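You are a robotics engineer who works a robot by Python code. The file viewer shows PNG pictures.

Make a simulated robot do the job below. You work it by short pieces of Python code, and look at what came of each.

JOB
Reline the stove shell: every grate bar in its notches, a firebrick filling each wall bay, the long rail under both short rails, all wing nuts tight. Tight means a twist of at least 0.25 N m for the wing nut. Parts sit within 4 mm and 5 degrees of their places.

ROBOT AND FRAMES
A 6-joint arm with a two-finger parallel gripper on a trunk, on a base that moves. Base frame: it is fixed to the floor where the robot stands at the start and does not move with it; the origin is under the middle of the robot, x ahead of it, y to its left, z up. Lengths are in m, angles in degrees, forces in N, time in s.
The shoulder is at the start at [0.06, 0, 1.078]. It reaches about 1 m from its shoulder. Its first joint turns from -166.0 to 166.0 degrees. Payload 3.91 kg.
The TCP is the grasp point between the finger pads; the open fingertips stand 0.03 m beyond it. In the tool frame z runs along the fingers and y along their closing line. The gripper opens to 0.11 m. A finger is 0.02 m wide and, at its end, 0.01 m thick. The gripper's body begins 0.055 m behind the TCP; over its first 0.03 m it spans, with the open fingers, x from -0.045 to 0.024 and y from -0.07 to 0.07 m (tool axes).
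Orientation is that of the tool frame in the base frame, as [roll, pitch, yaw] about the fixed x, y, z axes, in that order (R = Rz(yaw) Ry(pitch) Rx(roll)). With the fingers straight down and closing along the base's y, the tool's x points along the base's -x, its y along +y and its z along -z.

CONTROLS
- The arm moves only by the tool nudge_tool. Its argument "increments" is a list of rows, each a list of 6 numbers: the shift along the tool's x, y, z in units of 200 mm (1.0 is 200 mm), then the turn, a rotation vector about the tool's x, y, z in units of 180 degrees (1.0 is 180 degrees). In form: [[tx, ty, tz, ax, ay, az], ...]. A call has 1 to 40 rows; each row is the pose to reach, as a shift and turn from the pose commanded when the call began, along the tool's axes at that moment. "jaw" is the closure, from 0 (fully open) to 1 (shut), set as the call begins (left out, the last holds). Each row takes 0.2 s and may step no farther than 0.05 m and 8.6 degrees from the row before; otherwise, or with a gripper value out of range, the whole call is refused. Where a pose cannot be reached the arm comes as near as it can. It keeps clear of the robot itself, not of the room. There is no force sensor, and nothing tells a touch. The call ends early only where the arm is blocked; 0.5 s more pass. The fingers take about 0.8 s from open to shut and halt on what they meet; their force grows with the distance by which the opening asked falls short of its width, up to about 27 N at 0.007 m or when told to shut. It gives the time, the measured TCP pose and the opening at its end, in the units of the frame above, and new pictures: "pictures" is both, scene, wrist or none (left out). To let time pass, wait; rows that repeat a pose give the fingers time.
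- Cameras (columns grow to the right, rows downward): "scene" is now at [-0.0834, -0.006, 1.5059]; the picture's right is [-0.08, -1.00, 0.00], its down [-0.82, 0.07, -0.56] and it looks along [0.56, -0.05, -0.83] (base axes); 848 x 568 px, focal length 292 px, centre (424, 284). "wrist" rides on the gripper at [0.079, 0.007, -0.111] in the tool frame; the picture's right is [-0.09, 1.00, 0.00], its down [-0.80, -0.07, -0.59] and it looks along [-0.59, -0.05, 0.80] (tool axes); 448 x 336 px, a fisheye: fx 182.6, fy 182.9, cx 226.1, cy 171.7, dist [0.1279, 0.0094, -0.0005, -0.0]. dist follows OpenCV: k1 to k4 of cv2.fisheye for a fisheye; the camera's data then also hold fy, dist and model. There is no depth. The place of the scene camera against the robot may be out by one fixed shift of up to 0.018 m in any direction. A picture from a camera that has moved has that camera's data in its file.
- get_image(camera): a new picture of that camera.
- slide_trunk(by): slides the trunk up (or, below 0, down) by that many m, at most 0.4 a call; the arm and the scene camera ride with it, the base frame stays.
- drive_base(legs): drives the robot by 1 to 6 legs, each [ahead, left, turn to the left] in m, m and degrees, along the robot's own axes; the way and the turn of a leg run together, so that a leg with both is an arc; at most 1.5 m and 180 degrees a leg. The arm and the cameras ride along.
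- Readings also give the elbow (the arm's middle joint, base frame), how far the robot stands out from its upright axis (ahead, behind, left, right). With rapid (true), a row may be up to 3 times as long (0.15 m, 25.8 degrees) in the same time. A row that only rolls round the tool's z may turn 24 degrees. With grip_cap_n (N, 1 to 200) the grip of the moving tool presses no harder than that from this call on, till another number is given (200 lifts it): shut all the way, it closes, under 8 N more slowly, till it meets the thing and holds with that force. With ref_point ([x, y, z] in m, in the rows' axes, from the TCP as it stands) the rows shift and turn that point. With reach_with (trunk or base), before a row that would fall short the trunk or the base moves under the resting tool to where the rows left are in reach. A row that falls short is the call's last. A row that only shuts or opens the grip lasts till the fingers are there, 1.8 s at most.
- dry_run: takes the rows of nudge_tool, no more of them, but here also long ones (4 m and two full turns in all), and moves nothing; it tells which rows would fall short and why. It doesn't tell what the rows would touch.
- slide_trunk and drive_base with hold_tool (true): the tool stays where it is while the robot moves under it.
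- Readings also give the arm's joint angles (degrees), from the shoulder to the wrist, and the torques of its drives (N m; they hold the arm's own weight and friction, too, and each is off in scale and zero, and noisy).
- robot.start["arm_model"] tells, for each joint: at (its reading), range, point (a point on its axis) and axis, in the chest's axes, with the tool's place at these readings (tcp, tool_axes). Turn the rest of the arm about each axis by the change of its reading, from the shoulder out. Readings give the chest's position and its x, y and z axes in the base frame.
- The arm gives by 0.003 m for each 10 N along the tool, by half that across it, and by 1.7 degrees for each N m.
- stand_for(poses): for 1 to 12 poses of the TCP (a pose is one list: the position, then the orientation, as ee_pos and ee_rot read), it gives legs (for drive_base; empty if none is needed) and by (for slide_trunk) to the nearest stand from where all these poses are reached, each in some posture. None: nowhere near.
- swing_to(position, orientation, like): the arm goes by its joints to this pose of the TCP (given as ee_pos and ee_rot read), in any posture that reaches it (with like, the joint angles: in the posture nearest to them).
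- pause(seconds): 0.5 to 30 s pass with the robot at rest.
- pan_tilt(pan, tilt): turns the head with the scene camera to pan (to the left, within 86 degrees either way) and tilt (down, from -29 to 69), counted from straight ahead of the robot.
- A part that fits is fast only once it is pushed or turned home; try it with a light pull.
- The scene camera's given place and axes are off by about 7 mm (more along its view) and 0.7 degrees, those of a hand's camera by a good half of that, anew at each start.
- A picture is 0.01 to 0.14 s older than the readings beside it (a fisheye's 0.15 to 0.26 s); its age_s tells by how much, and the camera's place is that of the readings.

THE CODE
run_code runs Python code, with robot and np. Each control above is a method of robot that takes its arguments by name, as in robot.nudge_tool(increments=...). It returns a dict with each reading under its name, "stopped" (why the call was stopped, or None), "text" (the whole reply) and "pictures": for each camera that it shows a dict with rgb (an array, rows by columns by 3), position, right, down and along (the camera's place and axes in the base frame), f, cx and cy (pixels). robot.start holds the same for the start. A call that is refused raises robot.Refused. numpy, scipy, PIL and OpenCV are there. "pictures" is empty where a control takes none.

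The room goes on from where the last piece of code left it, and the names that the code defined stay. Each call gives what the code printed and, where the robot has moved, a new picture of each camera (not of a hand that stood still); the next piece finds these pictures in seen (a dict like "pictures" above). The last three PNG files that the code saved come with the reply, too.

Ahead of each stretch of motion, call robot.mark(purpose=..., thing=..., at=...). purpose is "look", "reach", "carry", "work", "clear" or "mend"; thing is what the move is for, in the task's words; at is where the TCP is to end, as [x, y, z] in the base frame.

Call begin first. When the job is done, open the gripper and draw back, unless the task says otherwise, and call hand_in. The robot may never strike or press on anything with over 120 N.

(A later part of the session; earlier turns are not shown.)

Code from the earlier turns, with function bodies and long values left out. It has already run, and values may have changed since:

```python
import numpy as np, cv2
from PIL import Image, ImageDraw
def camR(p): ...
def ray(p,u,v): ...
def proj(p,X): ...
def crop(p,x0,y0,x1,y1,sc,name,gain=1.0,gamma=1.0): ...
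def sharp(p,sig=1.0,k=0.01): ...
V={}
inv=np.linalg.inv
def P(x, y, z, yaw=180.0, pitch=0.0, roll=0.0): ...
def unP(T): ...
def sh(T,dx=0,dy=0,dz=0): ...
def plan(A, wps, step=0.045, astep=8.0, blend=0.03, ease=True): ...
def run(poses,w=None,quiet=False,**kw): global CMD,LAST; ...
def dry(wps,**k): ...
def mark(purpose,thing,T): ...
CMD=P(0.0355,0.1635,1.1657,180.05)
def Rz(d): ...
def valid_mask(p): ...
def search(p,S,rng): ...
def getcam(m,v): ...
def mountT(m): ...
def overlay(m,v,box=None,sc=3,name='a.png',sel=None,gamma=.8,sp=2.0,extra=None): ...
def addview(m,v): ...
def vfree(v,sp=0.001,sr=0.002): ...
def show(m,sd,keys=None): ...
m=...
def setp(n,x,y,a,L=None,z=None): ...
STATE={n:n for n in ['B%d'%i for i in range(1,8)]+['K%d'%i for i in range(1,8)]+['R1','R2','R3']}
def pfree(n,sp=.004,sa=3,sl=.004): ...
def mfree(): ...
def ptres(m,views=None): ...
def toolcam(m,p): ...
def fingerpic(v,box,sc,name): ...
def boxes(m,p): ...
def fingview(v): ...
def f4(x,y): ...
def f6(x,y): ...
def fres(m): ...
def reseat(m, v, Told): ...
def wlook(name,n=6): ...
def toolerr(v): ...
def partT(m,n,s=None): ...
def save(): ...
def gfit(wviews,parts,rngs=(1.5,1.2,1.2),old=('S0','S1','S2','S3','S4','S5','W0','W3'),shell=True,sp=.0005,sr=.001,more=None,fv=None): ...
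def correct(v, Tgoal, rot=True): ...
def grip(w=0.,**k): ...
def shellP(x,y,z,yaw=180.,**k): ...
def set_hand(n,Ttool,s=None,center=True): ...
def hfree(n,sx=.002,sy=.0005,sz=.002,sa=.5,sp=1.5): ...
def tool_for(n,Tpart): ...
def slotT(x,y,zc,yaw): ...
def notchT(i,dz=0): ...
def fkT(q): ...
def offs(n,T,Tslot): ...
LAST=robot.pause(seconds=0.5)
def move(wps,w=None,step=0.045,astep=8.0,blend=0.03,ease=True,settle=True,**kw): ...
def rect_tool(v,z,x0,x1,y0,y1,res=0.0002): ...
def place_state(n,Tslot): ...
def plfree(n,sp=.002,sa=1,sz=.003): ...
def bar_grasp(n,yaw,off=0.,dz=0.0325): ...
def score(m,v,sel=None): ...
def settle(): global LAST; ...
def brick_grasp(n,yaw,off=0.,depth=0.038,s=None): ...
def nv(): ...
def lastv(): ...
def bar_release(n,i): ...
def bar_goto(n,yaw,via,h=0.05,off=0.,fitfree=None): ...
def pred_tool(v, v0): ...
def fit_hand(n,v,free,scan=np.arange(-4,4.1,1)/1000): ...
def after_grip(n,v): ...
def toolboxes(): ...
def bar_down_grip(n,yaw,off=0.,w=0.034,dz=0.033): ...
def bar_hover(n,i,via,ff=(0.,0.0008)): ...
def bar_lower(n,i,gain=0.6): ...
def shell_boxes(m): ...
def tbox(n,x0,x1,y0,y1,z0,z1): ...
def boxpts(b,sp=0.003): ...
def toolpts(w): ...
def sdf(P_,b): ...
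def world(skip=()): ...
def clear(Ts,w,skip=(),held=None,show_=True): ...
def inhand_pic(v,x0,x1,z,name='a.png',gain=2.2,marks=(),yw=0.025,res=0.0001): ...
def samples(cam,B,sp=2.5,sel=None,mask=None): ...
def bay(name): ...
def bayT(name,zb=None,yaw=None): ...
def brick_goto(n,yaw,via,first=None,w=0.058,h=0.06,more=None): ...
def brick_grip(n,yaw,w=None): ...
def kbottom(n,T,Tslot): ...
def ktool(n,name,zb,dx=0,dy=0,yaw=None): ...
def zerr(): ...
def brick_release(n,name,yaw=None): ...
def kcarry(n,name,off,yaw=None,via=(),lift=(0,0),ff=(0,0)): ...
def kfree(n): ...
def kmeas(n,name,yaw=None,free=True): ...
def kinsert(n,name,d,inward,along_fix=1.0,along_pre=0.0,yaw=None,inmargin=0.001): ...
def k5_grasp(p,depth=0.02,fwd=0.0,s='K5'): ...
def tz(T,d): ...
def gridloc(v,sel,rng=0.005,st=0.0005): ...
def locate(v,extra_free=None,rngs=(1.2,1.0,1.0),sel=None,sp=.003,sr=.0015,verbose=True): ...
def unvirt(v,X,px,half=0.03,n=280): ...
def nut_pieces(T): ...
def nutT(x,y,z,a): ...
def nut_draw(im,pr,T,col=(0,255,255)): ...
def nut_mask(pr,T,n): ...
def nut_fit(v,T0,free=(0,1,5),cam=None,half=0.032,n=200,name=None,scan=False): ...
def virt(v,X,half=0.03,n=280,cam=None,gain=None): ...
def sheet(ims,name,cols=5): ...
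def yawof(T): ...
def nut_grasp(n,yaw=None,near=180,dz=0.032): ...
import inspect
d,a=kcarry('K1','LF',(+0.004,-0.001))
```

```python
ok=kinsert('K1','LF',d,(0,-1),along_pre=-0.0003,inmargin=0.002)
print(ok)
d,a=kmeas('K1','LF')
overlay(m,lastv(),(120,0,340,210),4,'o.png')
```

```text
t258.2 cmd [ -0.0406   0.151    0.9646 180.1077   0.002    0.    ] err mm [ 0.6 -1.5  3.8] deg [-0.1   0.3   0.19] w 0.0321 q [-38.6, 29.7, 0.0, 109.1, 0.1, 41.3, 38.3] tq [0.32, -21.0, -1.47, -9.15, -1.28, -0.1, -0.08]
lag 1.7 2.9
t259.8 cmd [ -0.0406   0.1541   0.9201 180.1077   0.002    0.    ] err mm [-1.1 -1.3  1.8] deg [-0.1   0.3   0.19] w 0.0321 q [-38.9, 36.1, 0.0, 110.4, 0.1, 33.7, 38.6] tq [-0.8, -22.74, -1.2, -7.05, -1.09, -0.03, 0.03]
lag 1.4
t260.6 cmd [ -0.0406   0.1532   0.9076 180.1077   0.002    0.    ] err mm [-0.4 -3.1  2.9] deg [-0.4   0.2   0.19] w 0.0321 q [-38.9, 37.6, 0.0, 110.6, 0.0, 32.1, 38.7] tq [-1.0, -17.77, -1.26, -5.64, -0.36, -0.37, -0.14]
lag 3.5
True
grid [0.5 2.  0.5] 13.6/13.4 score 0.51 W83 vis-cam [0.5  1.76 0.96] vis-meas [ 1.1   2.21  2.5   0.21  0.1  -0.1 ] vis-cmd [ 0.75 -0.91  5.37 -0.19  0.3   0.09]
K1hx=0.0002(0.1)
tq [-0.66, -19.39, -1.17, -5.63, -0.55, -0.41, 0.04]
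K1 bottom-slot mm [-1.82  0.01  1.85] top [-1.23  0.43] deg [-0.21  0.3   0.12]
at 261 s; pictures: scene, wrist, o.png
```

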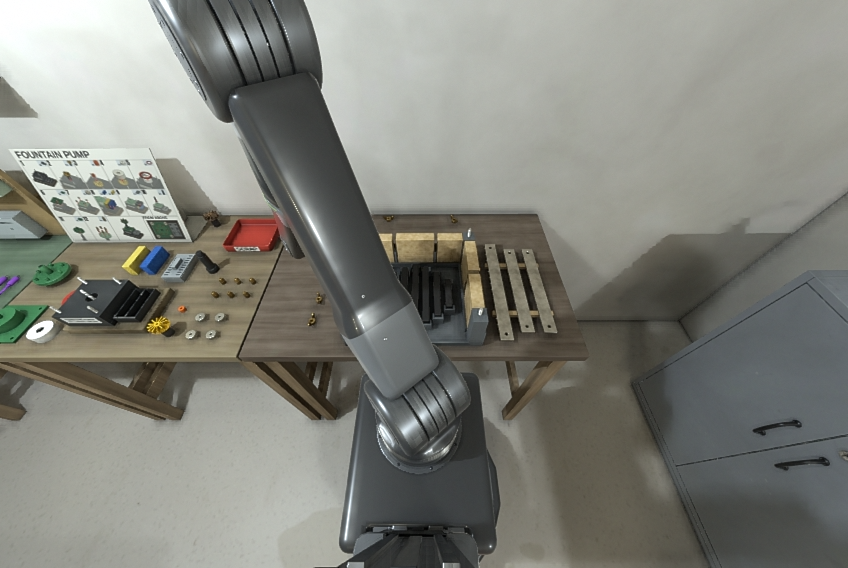

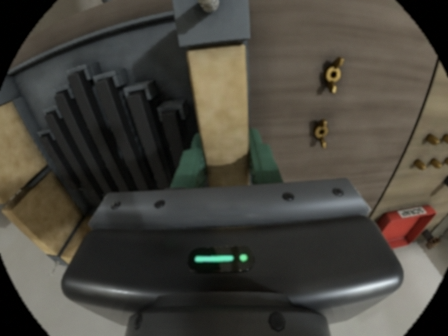

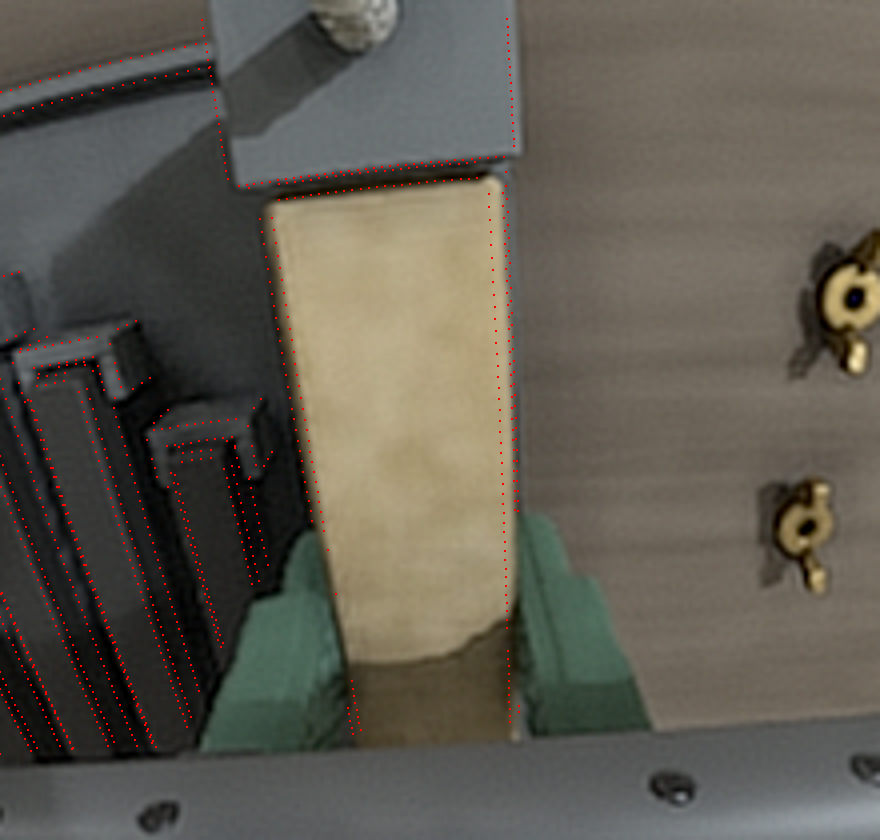

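```python
import glob,os,re
def src(name):
    for fn in sorted(glob.glob('lib*.py'),key=lambda s:-int(re.findall(r'\d+',s)[0])):
        t=open(fn).read()
        mm=re.search(r'^def '+name+r'\(.*?(?=^\S|\Z)',t,re.S|re.M)
        if mm: 
            # extend
            i=mm.start(); lines=t[i:].split('\n'); out=[lines[0]]
            for l in lines[1:]:
                if l and not l[0].isspace(): break
                out.append(l)
            print('#',fn); print('\n'.join(out)); return
    print('none',name)
for n in ['clear','locate','correct','getcam','toolcam','mountT','wlook','nv','P','move','run','plan','dry','ortho','rect_tool','inhand_pic','proj','onz','tri','overlay','crop','set_hand','hand_T','tool_for','place_state','partT','hfree','brick_goto','brick_grip']: src(n)
```

```text
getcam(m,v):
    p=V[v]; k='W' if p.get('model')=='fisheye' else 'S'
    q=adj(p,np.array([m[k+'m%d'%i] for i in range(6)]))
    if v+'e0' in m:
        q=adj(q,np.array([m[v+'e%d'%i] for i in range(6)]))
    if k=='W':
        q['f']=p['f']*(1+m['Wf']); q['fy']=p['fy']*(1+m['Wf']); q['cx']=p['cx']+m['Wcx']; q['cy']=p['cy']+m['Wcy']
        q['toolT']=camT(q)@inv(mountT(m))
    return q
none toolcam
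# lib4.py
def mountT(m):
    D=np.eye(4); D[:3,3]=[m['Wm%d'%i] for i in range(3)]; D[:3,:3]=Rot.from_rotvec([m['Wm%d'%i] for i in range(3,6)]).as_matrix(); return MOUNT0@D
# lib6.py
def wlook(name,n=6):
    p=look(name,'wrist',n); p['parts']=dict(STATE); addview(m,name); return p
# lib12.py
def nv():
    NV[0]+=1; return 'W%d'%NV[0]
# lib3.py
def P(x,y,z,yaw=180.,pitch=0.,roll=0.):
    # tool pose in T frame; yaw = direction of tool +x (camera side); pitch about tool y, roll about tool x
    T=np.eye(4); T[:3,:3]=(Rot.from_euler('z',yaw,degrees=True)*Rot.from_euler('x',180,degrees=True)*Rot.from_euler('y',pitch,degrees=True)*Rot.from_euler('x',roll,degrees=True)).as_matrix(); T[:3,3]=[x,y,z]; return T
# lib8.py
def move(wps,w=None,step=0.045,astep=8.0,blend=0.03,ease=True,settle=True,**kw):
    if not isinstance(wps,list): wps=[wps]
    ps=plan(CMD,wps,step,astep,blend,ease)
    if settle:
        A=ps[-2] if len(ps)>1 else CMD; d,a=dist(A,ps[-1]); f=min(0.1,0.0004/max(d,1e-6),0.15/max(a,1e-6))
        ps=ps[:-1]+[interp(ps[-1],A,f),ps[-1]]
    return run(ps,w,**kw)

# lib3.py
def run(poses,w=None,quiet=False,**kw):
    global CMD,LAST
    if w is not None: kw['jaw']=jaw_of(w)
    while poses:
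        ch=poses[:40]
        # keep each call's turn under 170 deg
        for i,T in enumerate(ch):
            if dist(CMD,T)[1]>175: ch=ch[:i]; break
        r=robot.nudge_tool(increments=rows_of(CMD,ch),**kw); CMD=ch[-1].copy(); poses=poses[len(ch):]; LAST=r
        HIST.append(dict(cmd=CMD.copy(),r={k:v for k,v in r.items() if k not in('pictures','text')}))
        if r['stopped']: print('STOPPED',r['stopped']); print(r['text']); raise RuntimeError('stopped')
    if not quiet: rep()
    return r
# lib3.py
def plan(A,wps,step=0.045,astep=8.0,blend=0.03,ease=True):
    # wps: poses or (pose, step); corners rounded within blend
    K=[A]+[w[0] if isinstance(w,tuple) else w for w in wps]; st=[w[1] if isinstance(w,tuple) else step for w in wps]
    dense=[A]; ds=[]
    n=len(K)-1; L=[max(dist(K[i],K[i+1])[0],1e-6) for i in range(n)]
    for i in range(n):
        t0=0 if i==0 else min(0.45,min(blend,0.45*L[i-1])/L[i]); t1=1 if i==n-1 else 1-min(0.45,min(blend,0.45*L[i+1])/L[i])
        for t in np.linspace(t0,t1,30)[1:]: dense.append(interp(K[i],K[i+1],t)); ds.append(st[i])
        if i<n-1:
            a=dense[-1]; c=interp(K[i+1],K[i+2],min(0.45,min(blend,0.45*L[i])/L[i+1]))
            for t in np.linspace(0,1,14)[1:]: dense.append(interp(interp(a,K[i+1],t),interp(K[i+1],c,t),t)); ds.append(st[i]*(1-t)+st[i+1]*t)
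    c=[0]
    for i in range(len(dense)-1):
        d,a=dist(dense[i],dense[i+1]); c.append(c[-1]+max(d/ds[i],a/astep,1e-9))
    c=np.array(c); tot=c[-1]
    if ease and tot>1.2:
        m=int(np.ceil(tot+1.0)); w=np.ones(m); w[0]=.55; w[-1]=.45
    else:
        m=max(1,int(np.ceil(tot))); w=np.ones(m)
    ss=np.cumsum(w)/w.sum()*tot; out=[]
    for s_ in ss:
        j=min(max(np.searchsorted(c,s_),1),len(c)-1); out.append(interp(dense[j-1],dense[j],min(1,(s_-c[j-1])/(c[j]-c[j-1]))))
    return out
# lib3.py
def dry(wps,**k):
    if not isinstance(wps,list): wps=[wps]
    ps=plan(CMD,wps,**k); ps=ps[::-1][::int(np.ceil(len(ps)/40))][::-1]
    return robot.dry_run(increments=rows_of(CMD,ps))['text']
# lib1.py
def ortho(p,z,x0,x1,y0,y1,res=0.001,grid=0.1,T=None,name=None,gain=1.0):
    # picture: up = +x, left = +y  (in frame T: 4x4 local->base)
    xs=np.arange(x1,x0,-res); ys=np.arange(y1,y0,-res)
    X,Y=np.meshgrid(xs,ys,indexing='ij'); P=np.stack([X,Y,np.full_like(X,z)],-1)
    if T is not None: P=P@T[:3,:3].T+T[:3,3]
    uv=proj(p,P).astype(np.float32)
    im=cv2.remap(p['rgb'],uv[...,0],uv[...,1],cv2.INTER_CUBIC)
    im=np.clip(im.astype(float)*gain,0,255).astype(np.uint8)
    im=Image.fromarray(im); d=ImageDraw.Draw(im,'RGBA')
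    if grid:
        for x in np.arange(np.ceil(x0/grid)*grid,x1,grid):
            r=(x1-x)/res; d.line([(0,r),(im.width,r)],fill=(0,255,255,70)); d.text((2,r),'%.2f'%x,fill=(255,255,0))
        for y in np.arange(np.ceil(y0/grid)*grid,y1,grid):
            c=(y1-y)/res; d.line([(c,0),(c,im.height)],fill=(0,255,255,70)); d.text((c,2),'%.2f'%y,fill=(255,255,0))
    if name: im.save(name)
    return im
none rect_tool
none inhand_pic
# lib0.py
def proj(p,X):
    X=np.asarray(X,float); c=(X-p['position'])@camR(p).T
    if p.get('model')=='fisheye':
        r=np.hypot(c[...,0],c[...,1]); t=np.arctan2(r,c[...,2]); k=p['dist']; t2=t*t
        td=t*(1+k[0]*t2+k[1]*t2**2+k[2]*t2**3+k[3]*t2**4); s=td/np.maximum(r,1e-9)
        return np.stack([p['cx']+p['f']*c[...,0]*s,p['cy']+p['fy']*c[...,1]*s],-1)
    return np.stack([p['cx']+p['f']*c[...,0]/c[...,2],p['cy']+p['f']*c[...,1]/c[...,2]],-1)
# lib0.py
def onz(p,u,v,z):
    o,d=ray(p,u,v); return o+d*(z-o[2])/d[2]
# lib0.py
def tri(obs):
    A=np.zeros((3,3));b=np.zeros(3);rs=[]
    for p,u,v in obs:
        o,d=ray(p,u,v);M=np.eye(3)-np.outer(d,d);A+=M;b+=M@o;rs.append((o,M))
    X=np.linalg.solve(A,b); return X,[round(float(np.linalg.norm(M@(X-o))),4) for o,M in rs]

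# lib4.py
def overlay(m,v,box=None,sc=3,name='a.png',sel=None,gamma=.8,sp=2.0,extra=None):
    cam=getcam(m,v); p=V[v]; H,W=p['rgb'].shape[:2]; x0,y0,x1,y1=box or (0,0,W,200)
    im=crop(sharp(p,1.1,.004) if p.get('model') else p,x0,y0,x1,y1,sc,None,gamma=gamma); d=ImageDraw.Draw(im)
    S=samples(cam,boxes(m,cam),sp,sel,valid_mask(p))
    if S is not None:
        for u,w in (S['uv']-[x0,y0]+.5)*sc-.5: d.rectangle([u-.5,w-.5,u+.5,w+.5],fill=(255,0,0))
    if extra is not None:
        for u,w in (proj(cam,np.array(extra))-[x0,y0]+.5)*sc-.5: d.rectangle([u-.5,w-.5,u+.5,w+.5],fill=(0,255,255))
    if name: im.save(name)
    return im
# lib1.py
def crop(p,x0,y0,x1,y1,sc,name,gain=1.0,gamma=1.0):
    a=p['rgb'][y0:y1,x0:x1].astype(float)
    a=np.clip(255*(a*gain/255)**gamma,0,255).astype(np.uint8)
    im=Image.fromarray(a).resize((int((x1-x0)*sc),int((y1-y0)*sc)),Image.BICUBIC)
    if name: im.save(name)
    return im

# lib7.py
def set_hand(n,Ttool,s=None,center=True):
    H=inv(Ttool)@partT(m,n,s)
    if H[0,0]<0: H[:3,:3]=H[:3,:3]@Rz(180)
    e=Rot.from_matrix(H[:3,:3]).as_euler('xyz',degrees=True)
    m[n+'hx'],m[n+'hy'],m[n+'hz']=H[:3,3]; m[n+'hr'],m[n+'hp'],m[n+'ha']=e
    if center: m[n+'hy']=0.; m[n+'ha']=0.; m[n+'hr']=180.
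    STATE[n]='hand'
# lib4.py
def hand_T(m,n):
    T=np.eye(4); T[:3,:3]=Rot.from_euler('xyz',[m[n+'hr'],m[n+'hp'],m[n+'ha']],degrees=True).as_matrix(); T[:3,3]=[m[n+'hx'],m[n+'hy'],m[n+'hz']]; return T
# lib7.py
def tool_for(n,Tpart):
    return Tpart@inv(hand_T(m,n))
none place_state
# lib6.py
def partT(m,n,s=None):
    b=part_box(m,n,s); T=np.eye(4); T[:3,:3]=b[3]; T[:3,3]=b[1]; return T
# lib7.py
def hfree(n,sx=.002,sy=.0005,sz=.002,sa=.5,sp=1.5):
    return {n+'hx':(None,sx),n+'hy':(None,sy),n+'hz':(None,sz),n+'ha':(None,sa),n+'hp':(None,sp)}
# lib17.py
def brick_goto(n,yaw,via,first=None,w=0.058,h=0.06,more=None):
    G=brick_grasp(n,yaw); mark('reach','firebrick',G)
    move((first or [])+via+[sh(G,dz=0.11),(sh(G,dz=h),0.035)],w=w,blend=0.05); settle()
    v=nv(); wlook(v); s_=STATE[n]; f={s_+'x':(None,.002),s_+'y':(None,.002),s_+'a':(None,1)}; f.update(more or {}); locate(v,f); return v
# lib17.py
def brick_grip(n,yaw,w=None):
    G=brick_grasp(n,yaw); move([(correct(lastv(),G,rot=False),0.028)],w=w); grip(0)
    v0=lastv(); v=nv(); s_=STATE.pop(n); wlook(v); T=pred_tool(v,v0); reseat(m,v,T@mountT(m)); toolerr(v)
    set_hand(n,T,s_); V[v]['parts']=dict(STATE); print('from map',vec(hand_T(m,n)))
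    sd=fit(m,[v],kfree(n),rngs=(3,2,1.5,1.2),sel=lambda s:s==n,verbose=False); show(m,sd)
at 261 s; pictures: none, as the robot has not moved
```

```python
for n in ['clear','locate','correct','part_box','boxes','pred_tool','reseat','look','fit','toolerr','virt','sharp']: src(n)
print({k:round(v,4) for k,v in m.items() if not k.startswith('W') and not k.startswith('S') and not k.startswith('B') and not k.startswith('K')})
```

```text
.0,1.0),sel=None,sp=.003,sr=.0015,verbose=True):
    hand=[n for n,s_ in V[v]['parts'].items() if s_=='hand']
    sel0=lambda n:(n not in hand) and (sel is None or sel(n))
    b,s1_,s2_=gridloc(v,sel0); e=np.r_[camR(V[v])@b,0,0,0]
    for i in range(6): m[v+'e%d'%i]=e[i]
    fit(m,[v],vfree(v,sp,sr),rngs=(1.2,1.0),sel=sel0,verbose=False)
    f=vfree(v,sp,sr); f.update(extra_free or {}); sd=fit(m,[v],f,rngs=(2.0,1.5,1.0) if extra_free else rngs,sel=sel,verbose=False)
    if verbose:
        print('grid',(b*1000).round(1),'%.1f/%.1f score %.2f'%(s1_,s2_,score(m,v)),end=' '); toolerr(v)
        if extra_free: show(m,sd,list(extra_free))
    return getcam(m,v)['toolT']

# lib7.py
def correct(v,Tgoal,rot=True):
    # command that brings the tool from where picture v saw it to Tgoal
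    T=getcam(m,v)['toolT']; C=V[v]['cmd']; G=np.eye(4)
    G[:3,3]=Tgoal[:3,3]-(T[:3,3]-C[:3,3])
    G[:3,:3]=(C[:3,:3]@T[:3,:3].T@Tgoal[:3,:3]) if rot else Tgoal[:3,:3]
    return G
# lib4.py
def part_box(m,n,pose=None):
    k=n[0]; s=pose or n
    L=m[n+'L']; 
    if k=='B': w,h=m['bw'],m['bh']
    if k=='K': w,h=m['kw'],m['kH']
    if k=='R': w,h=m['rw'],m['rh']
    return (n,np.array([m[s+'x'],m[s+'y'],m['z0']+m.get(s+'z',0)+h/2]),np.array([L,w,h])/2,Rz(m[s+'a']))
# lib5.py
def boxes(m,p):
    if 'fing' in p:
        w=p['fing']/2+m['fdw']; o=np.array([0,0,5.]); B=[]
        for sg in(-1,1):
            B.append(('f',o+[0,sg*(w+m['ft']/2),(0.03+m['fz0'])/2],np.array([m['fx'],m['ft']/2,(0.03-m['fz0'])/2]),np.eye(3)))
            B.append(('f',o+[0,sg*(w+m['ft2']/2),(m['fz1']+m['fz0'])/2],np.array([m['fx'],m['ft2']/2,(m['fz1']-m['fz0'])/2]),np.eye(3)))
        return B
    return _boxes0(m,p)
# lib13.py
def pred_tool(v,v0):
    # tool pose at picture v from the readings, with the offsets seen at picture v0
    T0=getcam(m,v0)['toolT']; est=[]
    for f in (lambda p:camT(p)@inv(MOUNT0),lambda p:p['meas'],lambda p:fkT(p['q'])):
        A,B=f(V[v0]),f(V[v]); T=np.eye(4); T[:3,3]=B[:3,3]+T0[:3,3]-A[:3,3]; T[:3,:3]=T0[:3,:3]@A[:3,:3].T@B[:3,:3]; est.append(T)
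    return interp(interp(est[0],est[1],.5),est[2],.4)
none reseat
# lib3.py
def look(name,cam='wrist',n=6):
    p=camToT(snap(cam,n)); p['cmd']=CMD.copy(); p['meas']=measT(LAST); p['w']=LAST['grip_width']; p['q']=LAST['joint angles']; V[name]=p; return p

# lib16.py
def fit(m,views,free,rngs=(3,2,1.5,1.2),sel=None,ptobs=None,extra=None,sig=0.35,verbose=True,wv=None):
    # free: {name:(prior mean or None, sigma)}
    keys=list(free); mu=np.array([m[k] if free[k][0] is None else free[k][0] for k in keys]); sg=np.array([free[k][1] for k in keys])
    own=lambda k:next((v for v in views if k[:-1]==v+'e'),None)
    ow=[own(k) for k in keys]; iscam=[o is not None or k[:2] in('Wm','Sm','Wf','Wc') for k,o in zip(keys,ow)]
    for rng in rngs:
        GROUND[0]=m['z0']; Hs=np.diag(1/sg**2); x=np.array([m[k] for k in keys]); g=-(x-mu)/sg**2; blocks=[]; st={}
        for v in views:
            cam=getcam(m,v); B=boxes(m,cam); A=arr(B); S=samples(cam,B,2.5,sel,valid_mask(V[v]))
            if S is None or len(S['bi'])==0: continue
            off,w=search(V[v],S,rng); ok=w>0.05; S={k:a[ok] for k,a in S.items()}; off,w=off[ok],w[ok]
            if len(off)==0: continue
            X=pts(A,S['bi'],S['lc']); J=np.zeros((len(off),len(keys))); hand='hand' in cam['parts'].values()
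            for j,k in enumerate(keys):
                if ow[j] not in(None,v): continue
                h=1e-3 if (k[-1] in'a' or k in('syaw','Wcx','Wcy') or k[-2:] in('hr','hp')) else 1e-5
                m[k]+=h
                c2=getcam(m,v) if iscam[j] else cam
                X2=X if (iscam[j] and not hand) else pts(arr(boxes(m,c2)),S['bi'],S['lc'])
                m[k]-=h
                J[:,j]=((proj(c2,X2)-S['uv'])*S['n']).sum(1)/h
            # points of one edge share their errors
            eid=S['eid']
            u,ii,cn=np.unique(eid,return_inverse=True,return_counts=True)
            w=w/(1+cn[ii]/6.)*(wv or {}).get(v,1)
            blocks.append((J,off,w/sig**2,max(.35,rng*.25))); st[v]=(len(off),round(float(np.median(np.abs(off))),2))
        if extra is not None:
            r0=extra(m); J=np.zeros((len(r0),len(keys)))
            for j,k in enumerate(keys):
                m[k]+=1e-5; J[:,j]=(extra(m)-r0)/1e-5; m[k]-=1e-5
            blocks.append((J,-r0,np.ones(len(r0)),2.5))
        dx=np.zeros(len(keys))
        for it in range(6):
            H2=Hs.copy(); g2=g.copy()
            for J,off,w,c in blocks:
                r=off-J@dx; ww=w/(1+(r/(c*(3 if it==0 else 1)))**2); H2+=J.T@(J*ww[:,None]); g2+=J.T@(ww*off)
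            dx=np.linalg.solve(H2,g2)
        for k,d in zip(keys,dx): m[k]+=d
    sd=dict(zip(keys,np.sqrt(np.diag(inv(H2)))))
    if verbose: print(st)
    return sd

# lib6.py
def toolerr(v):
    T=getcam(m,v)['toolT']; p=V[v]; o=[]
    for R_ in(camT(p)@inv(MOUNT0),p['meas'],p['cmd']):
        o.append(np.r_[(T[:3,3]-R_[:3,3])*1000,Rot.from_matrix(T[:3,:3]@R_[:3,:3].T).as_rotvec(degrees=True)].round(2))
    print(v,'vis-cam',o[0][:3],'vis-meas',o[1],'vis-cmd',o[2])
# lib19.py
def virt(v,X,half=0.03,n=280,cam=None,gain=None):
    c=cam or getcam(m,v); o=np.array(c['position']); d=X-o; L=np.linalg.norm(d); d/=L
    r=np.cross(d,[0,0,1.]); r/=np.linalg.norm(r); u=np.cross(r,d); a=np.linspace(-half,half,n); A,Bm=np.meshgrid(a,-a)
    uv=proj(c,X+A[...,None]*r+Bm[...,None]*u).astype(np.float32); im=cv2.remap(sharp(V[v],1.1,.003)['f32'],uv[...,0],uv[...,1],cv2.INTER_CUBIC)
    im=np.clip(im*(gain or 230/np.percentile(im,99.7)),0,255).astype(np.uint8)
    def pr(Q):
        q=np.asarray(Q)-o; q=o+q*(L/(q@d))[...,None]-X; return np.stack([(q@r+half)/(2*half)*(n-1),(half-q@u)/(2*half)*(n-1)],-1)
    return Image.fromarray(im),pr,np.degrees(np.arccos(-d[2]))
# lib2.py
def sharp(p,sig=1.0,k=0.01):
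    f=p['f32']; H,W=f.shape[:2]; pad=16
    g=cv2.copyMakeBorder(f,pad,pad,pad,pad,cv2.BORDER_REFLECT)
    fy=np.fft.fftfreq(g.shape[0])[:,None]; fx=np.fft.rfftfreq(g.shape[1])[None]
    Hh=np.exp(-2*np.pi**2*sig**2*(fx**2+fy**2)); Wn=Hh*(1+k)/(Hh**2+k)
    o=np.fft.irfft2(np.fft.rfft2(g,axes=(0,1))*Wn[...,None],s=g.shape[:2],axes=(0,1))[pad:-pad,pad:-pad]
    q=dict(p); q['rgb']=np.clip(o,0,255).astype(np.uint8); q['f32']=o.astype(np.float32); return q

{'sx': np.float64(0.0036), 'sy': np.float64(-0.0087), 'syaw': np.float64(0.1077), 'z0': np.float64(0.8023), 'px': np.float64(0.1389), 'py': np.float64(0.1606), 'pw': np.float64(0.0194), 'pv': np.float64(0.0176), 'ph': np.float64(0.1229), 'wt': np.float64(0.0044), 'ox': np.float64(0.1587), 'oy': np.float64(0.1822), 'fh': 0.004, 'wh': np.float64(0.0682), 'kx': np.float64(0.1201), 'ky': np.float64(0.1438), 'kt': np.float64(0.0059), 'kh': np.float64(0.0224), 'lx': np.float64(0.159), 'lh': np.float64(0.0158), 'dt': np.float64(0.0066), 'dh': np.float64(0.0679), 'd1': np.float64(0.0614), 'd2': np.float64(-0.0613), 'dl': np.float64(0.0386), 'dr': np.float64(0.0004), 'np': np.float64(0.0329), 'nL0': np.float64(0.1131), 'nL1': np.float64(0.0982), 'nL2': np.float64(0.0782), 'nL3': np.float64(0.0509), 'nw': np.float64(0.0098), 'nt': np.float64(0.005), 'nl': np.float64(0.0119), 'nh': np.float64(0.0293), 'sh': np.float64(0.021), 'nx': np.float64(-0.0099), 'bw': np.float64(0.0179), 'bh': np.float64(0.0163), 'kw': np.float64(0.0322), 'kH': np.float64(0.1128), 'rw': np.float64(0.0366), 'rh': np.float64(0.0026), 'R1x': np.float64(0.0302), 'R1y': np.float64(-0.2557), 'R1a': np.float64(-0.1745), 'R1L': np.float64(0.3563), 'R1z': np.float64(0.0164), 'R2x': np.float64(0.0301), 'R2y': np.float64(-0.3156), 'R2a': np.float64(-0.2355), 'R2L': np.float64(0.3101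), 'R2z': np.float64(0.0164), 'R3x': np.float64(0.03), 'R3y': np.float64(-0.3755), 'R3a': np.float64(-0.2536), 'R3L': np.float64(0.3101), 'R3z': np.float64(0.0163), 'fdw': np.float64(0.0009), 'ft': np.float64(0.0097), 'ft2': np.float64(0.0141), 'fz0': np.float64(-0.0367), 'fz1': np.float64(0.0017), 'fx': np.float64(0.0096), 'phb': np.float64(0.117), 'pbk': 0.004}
at 261 s; pictures: none, as the robot has not moved
```

```python
z0=m['z0']
holes={}
for n,hs in(('R1',0.161),('R2',0.13725),('R3',0.13725)):
    for s in(-1,1):
        holes[n+('n' if s<0 else 'f')]=np.array([m[n+'x'],m[n+'y'],z0+0.019])+Rz(m[n+'a'])@np.array([s*hs,0,0])
def visible(v,X,mg=6):
    c=getcam(m,v); uv=proj(c,X); 
    if not(mg<uv[0]<448-mg and mg<uv[1]<336-mg): return None
    if ((X-c['position'])@camR(c).T)[2]<0: return None
    M=valid_mask(V[v]); 
    if not M[int(uv[1]),int(uv[0])]: return None
    return np.linalg.norm(X-c['position']),uv
WV=[v for v in V if v.startswith('W') and v+'e0' in m]
for k,X in holes.items():
    r=[(round(visible(v,X)[0],3),v,visible(v,X)[1].round()) for v in WV if visible(v,X)]
    print(k,sorted(r,key=lambda t:t[0])[:8])
studs={k:shellP(sx*0.137,sy*0.1606,0.14) if False else np.array([m['sx']+sx*0.137,m['sy']+sy*0.1606,z0+0.14]) for k,(sx,sy) in dict(FR=(-1,-1),FL=(-1,1),BR=(1,-1),BL=(1,1)).items()}
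for k,X in studs.items():
    r=[(round(visible(v,X)[0],3),v,visible(v,X)[1].round()) for v in WV if visible(v,X)]
    print(k,len(r),sorted(r,key=lambda t:t[0])[:12])
```

```text
R1n [(np.float64(0.223), 'W49', array([139.,  62.])), (np.float64(0.25), 'W29', array([397.,  57.])), (np.float64(0.274), 'W48', array([154.,  58.])), (np.float64(0.29), 'W47', array([160.,  54.])), (np.float64(0.375), 'W28', array([78., 51.])), (np.float64(0.394), 'W12', array([46., 74.])), (np.float64(0.488), 'W0', array([181., 103.])), (np.float64(0.631), 'W4', array([57., 45.]))]
R1f [(np.float64(0.203), 'W34', array([427.,  73.])), (np.float64(0.229), 'W51', array([113.,  55.])), (np.float64(0.267), 'W45', array([215.,  11.])), (np.float64(0.273), 'W33', array([365.,  58.])), (np.float64(0.285), 'W50', array([142.,  53.])), (np.float64(0.339), 'W40', array([170., 101.])), (np.float64(0.496), 'W79', array([ 36., 195.])), (np.float64(0.527), 'W78', array([ 58., 177.]))]
R2n [(np.float64(0.171), 'W30', array([376.,  83.])), (np.float64(0.214), 'W29', array([344.,  75.])), (np.float64(0.255), 'W49', array([100.,  93.])), (np.float64(0.301), 'W48', array([120.,  83.])), (np.float64(0.315), 'W47', array([127.,  78.])), (np.float64(0.413), 'W28', array([57., 75.])), (np.float64(0.437), 'W12', array([33., 99.])), (np.float64(0.489), 'W0', array([163.,  84.]))]
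R2f [(np.float64(0.161), 'W34', array([374.,  30.])), (np.float64(0.217), 'W46', array([142.,  14.])), (np.float64(0.242), 'W33', array([321.,  33.])), (np.float64(0.264), 'W51', array([63., 33.])), (np.float64(0.276), 'W45', array([164.,  22.])), (np.float64(0.313), 'W50', array([101.,  34.])), (np.float64(0.36), 'W40', array([135.,  97.])), (np.float64(0.363), 'W52', array([155., 165.]))]
R3n [(np.float64(0.14), 'W30', array([304.,  79.])), (np.float64(0.189), 'W29', array([286.,  72.])), (np.float64(0.294), 'W49', array([ 64., 103.])), (np.float64(0.336), 'W48', array([87., 91.])), (np.float64(0.348), 'W47', array([94., 86.])), (np.float64(0.359), 'W52', array([70.,  9.])), (np.float64(0.458), 'W28', array([36., 83.])), (np.float64(0.486), 'W12', array([ 17., 110.]))]
R3f [(np.float64(0.133), 'W34', array([289.,  23.])), (np.float64(0.223), 'W33', array([267.,  31.])), (np.float64(0.238), 'W46', array([101.,  53.])), (np.float64(0.293), 'W45', array([130.,  51.])), (np.float64(0.349), 'W50', array([65., 36.])), (np.float64(0.392), 'W40', array([108., 106.])), (np.float64(0.392), 'W52', array([127., 167.])), (np.float64(0.473), 'W11', array([ 52., 237.]))]
FR 7 [(np.float64(0.082), 'W49', array([210.,  44.])), (np.float64(0.136), 'W48', array([212.,  44.])), (np.float64(0.154), 'W47', array([217.,  39.])), (np.float64(0.229), 'W28', array([63., 34.])), (np.float64(0.404), 'W0', array([188., 155.])), (np.float64(0.546), 'W5', array([ 50., 194.])), (np.float64(0.62), 'W1', array([ 60., 168.]))]
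FL 9 [(np.float64(0.079), 'W73', array([ 37., 154.])), (np.float64(0.157), 'W82', array([217.,   9.])), (np.float64(0.224), 'W17', array([46., 77.])), (np.float64(0.324), 'W5', array([73., 67.])), (np.float64(0.337), 'W68', array([427., 168.])), (np.float64(0.366), 'W62', array([424., 252.])), (np.float64(0.48), 'W58', array([423., 231.])), (np.float64(0.492), 'W66', array([419., 237.])), (np.float64(0.53), 'W3', array([30., 66.]))]
BR 11 [(np.float64(0.083), 'W57', array([217.,  98.])), (np.float64(0.154), 'W56', array([217.,  65.])), (np.float64(0.195), 'W40', array([203.,  66.])), (np.float64(0.348), 'W27', array([ 47., 300.])), (np.float64(0.35), 'W26', array([ 51., 295.])), (np.float64(0.382), 'W78', array([ 31., 196.])), (np.float64(0.423), 'W83', array([ 51., 271.])), (np.float64(0.509), 'W4', array([ 94., 156.])), (np.float64(0.564), 'W0', array([100., 183.])), (np.float64(0.574), 'W17', array([ 27., 238.])), (np.float64(0.861), 'W1', array([ 21., 188.]))]
BL 10 [(np.float64(0.187), 'W81', array([ 27., 186.])), (np.float64(0.189), 'W19', array([ 29., 186.])), (np.float64(0.217), 'W80', array([ 72., 147.])), (np.float64(0.304), 'W5', array([225., 169.])), (np.float64(0.314), 'W31', array([423., 281.])), (np.float64(0.378), 'W24', array([ 28., 272.])), (np.float64(0.379), 'W4', array([226., 142.])), (np.float64(0.383), 'W52', array([441., 176.])), (np.float64(0.424), 'W49', array([430., 259.])), (np.float64(0.724), 'W3', array([  9., 143.]))]
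at 261 s; pictures: none, as the robot has not moved
```

```python
ims=[]
for k,v in(('R3n','W30'),('R2n','W30'),('R3f','W34'),('R2f','W34'),('R1f','W34'),('R1n','W49'),('R1f','W51'),('R1f','W45')):
    im,pr,ang=virt(v,holes[k],0.025,300); d=ImageDraw.Draw(im); 
    t=np.linspace(0,2*np.pi,24,endpoint=False); 
    for u,w in pr(holes[k]+0.005*np.c_[np.cos(t),np.sin(t),0*t]): d.point((u,w),fill=(255,0,0))
    d.text((2,2),'%s %s %.0f'%(k,v,ang),fill=(255,255,0)); ims.append(im)
def sheet2(ims,n,name):
    w,h=ims[0].size; S=Image.new('RGB',(w*n,h*int(np.ceil(len(ims)/n))))
    for i,im in enumerate(ims): S.paste(im,((i%n)*w,(i//n)*h))
    S.save(name)
sheet2(ims,4,'a.png')
ims=[]
for k,v in(('FR','W49'),('FR','W48'),('FL','W73'),('FL','W82'),('BR','W57'),('BR','W56'),('BL','W81'),('BL','W80')):
    X=studs[k]-[0,0,0.005]
    im,pr,ang=virt(v,X,0.025,300); d=ImageDraw.Draw(im); 
    for zz in (z0+0.147,z0+(0.1229 if k[0]=='F' else 0.117)):
        for u,w in pr(np.r_[studs[k][:2],zz]+0.004*np.c_[np.cos(t),np.sin(t),0*t]): d.point((u,w),fill=(255,0,0))
    d.text((2,2),'%s %s %.0f'%(k,v,ang),fill=(255,255,0)); ims.append(im)
sheet2(ims,4,'b.png')
```

```text
at 261 s; pictures: a.png, b.png
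```

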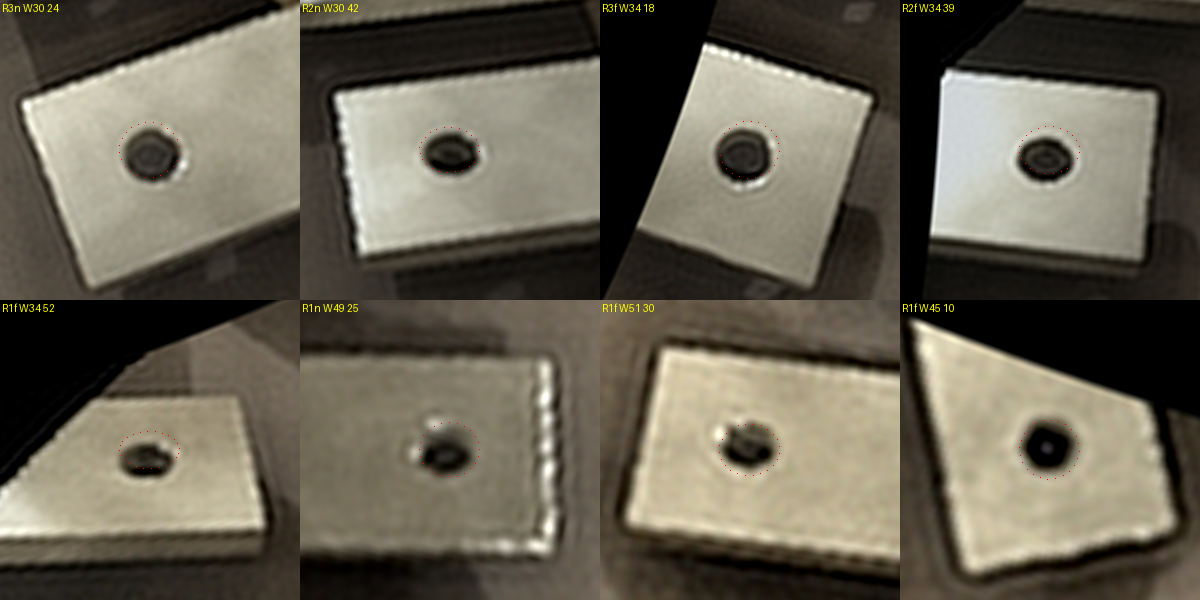

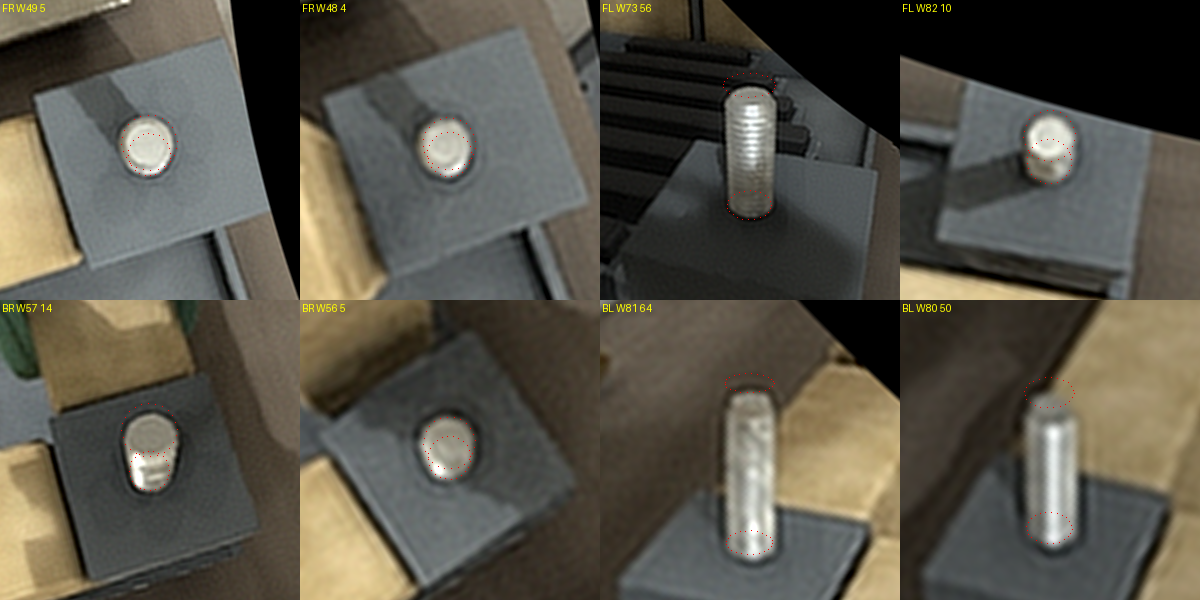

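```python
v='W83'; c=getcam(m,v); Tt=c['toolT']; Ti=inv(Tt)
def tray(u,w):
    o,d=ray(c,u,w); return Ti[:3,:3]@o+Ti[:3,3],Ti[:3,:3]@d
im=crop(sharp(V[v],1.1,.004),40,150,430,336,3,None,gamma=.6); im.save('a.png')
for nm,(u,w) in dict(gl=(105,194),gr=(352,180),gl2=(89,228),gr2=(374,215),bl=(62,286),br=(403,274),bl0=(85,233),br0=(378,220)).items():
    o,d=tray(u,w); a=o+d*(0.024-o[0])/d[0]; b=o+d*(-0.055-o[2])/d[2]; print(nm,a.round(4),b.round(4),d.round(3))
print(o)
import dis
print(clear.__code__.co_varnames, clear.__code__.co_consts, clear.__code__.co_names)
```

```text
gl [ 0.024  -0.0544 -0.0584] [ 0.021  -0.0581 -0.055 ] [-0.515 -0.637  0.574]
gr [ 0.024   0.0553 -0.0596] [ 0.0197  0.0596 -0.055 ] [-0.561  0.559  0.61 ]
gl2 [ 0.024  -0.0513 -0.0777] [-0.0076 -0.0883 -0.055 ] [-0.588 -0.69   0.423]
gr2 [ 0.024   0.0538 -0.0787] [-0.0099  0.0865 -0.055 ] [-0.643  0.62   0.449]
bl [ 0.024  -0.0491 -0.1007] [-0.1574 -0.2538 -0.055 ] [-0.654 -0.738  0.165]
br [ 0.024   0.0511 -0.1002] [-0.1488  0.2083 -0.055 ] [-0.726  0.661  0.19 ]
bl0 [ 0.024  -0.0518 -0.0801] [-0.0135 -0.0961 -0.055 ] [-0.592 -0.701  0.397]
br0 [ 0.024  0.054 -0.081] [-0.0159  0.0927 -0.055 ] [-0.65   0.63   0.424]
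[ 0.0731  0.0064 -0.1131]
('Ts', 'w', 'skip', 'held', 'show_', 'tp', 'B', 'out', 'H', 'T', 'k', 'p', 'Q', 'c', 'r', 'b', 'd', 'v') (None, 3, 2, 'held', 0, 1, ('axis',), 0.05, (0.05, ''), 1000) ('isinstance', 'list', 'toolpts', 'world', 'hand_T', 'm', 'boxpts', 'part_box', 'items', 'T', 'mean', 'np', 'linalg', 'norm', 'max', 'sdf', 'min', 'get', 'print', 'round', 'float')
at 261 s; pictures: a.png
```

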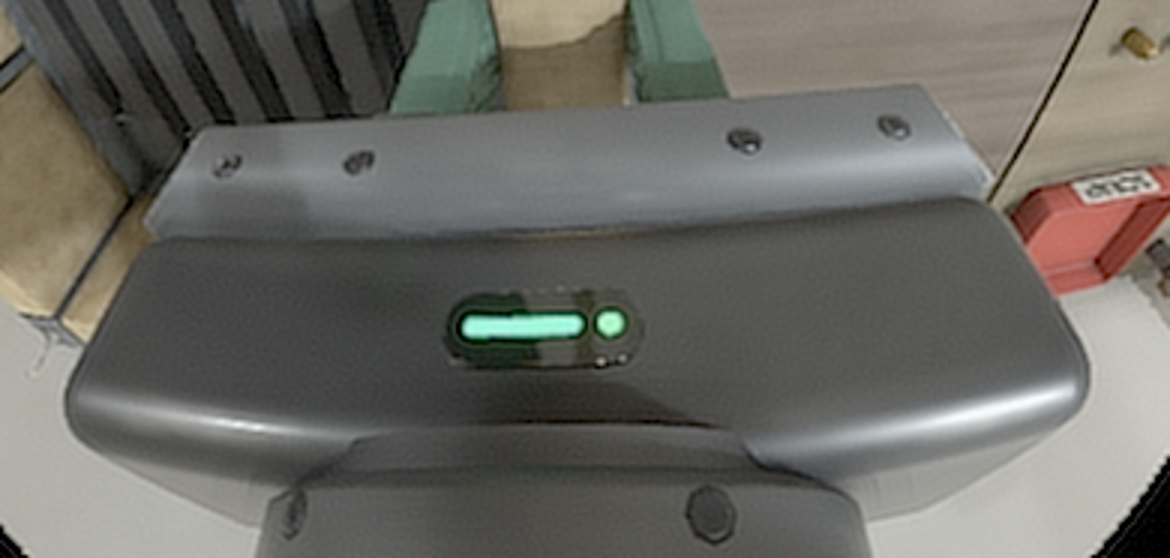

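```python
v='W83'; c=getcam(m,v); Tt=c['toolT']
for x in(0.09,0.095,0.10,0.105,0.11):
    print(x,[proj(c,(Tt@np.array([x,0,z,1]))[:3]).round(1) for z in(0.022,0.024,0.03,0.035)])
for n in('R1','R2','R3'): m[n+'z']=m[n+'z']+m['rh']-0.005
m['rh']=0.005
HS=dict(R1=0.1606,R2=0.137,R3=0.137)
def rail_grasp(n,hx=0.097,prot=0.002):
    T=partT(m,n); X=T@np.array([-HS[n]+hx,0,0,1]); return P(X[0],X[1],m['z0']+m[n+'z']-prot+0.03,180+m[n+'a'])
G=rail_grasp('R1'); print(unP(G))
tp=toolpts(0.049); print({k:(p.min(0).round(4),p.max(0).round(4)) for k,p in tp.items()})
clear([sh(G,dz=d) for d in np.arange(0,0.15,0.01)],0.049)
```

```text
0.09 [array([213.9,  21.2]), array([214.1,  21.6]), array([214.6,  22.7]), array([215. ,  23.5])]
0.095 [array([213.,  13.]), array([213.2,  13.5]), array([213.8,  14.9]), array([214.2,  16. ])]
0.1 [array([212.1,   4.7]), array([212.4,   5.3]), array([213. ,   7.1]), array([213.5,   8.5])]
0.105 [array([211.3,  -3.7]), array([211.5,  -2.9]), array([212.2,  -0.8]), array([212.7,   0.9])]
0.11 [array([210.4, -12.1]), array([210.6, -11.2]), array([211.3,  -8.7]), array([211.9,  -6.7])]
[ -0.0334  -0.2556   0.8443 179.8255  -0.       0.    ]
{'body': (array([-0.045, -0.07 , -0.105]), array([ 0.026,  0.07 , -0.055])), 'cam': (array([ 0.03 , -0.012, -0.14 ]), array([ 0.1  ,  0.025, -0.097])), 'wrist': (array([-0.0519, -0.052 , -0.26  ]), array([ 0.052,  0.052, -0.105])), 'fing': (array([-0.01  , -0.0395, -0.055 ]), array([0.01  , 0.0395, 0.03  ]))}
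{'body': (-0.8, 'K6'), 'cam': (46.0, 'post'), 'wrist': (41.1, 'K7'), 'fing': (6.2, 'R1')}
at 261 s; pictures: none, as the robot has not moved
```

```python
code='''
_toolpts0=toolpts
def toolpts(w):
    t=dict(_toolpts0(w)); b=t['body'].copy(); b[:,1]*=0.061/0.07; t['body']=b; return t
HS=dict(R1=0.1606,R2=0.137,R3=0.137)
def rail_grasp(n,hx=0.096,prot=0.002):
    T=partT(m,n); X=T@np.array([-HS[n]+hx,0,0,1]); return P(X[0],X[1],m['z0']+m[n+'z']-prot+0.03,180+m[n+'a'])
'''
open('lib20.py','w').write(code); exec(code)
print({k:round(m[k],2) for k in m if k.endswith('hp')})
G=rail_grasp('R1'); z0=m['z0']
brick_release('K1','LF')
v=nv(); wlook(v); locate(v,{'K1tx':(None,.002)} if False else None)
up=sh(CMD,dz=z0+0.205-CMD[2,3]); over=sh(G,dz=z0+0.205-G[2,3])
wps=[(sh(CMD,dz=0.035),0.03),up,over,(sh(G,dz=0.045),0.035)]
ps=plan(CMD,wps,blend=0.04); c=clear(ps[3:],0.05); print(dry(wps,blend=0.04))
overlay(m,v,(120,0,340,210),4,'o.png')
```

```text
{'B1hp': np.float64(1.41), 'B2hp': np.float64(0.2), 'K1hp': np.float64(-0.0), 'B3hp': np.float64(-0.12), 'B4hp': np.float64(-0.21), 'B7hp': np.float64(-0.08), 'B6hp': np.float64(0.04), 'B5hp': 0.0, 'K7hp': np.float64(0.48), 'K6hp': np.float64(0.68), 'K4hp': np.float64(-0.01), 'K3hp': np.float64(0.0), 'K5hp': np.float64(-0.0), 'K2hp': np.float64(0.02)}
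grid [1.  0.5 2. ] 13.6/13.4 score 0.51 W84 vis-cam [0.73 0.85 3.28] vis-meas [ 1.77  0.6   3.38  0.12  0.15 -0.11] vis-cmd [ 1.17 -0.52  3.45 -0.28  0.35  0.09]
{'fing': (29.6, 'wall'), 'body': (26.4, 'K6')}
every row is in reach
at 262 s; pictures: scene, wrist, o.png
```

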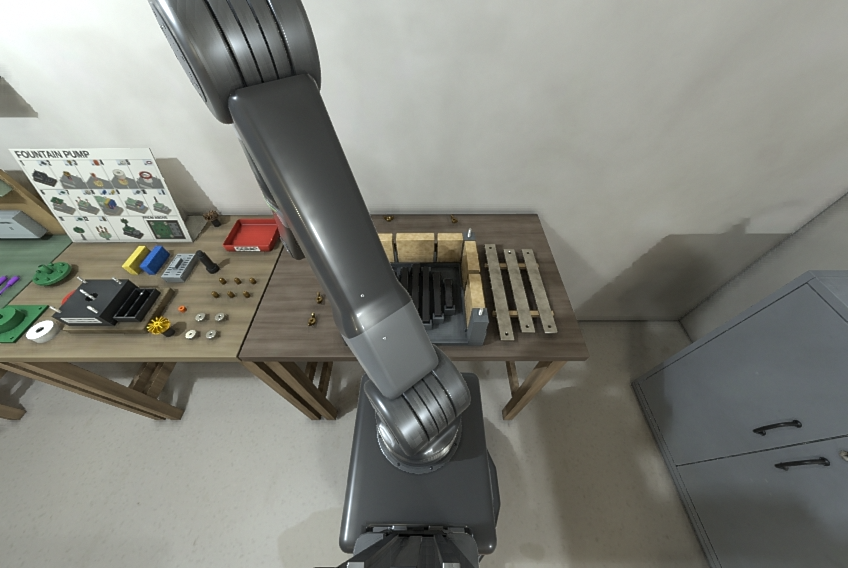

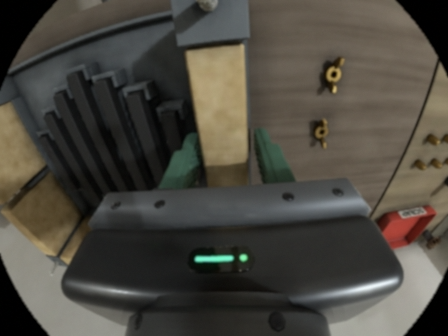

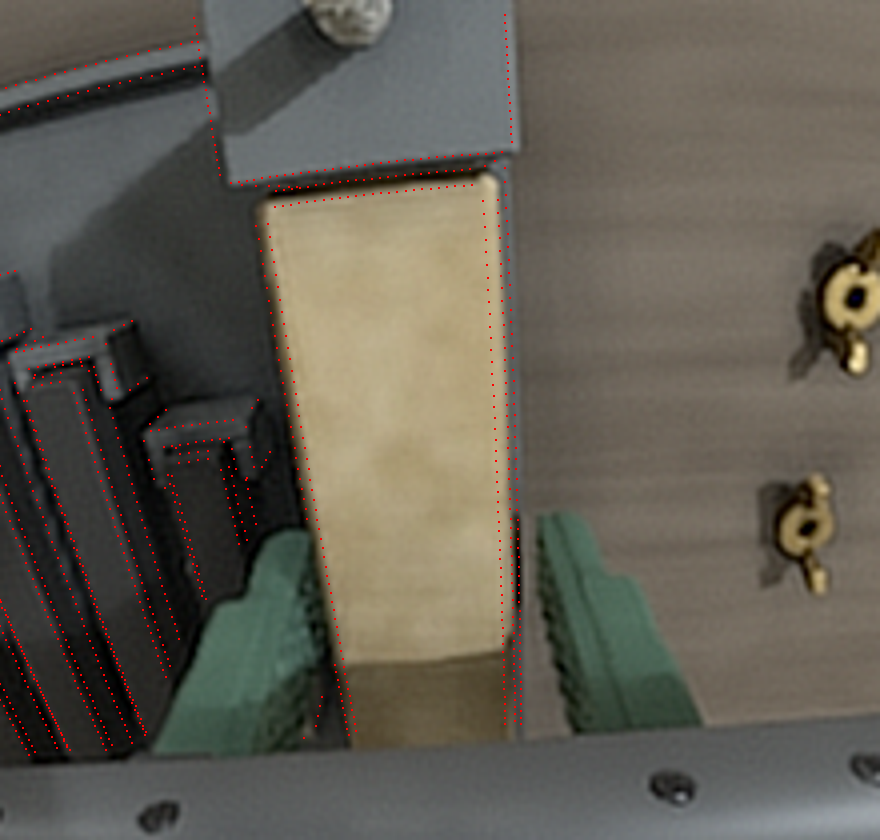

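```python
mark('reach','long rail',G)
move(wps,w=0.05,blend=0.04); settle()
v=nv(); wlook(v); locate(v,{'R1x':(None,.001),'R1y':(None,.001),'R1a':(None,.3)})
t=np.linspace(0,2*np.pi,20,endpoint=False)
def holeP(T,n,s=-1,top=1): return (T@np.array([s*HS[n],0,top*m['rh']/2,1]))[:3]
ring=lambda X,r:X+r*np.c_[np.cos(t),np.sin(t),0*t]
overlay(m,v,(90,0,360,210),4,'o.png',extra=ring(holeP(partT(m,'R1'),'R1'),0.0045))
```

```text
t266.1 cmd [ -0.0344  -0.2556   0.8893 179.8255  -0.       0.    ] err mm [ 0.4 -2.7  0.2] deg [0.   0.1  0.07] w 0.0498 q [24.9, 42.5, 0.0, 105.9, -0.1, 31.6, -24.7] tq [-0.1, -20.47, -1.23, -5.08, -0.72, -0.22, 0.02]
grid [ 0.5  0.5 -1.5] 20.0/18.3 score 0.54 W85 vis-cam [ 0.31  0.4  -1.75] vis-meas [ 0.13  0.94  0.21  0.09 -0.15 -0.  ] vis-cmd [ 0.42 -1.88  0.33  0.09  0.05 -0.03]
R1x=0.0302(1.0) R1y=-0.2564(0.2) R1a=-0.2044(130.9)
at 267 s; pictures: scene, wrist, o.png
```

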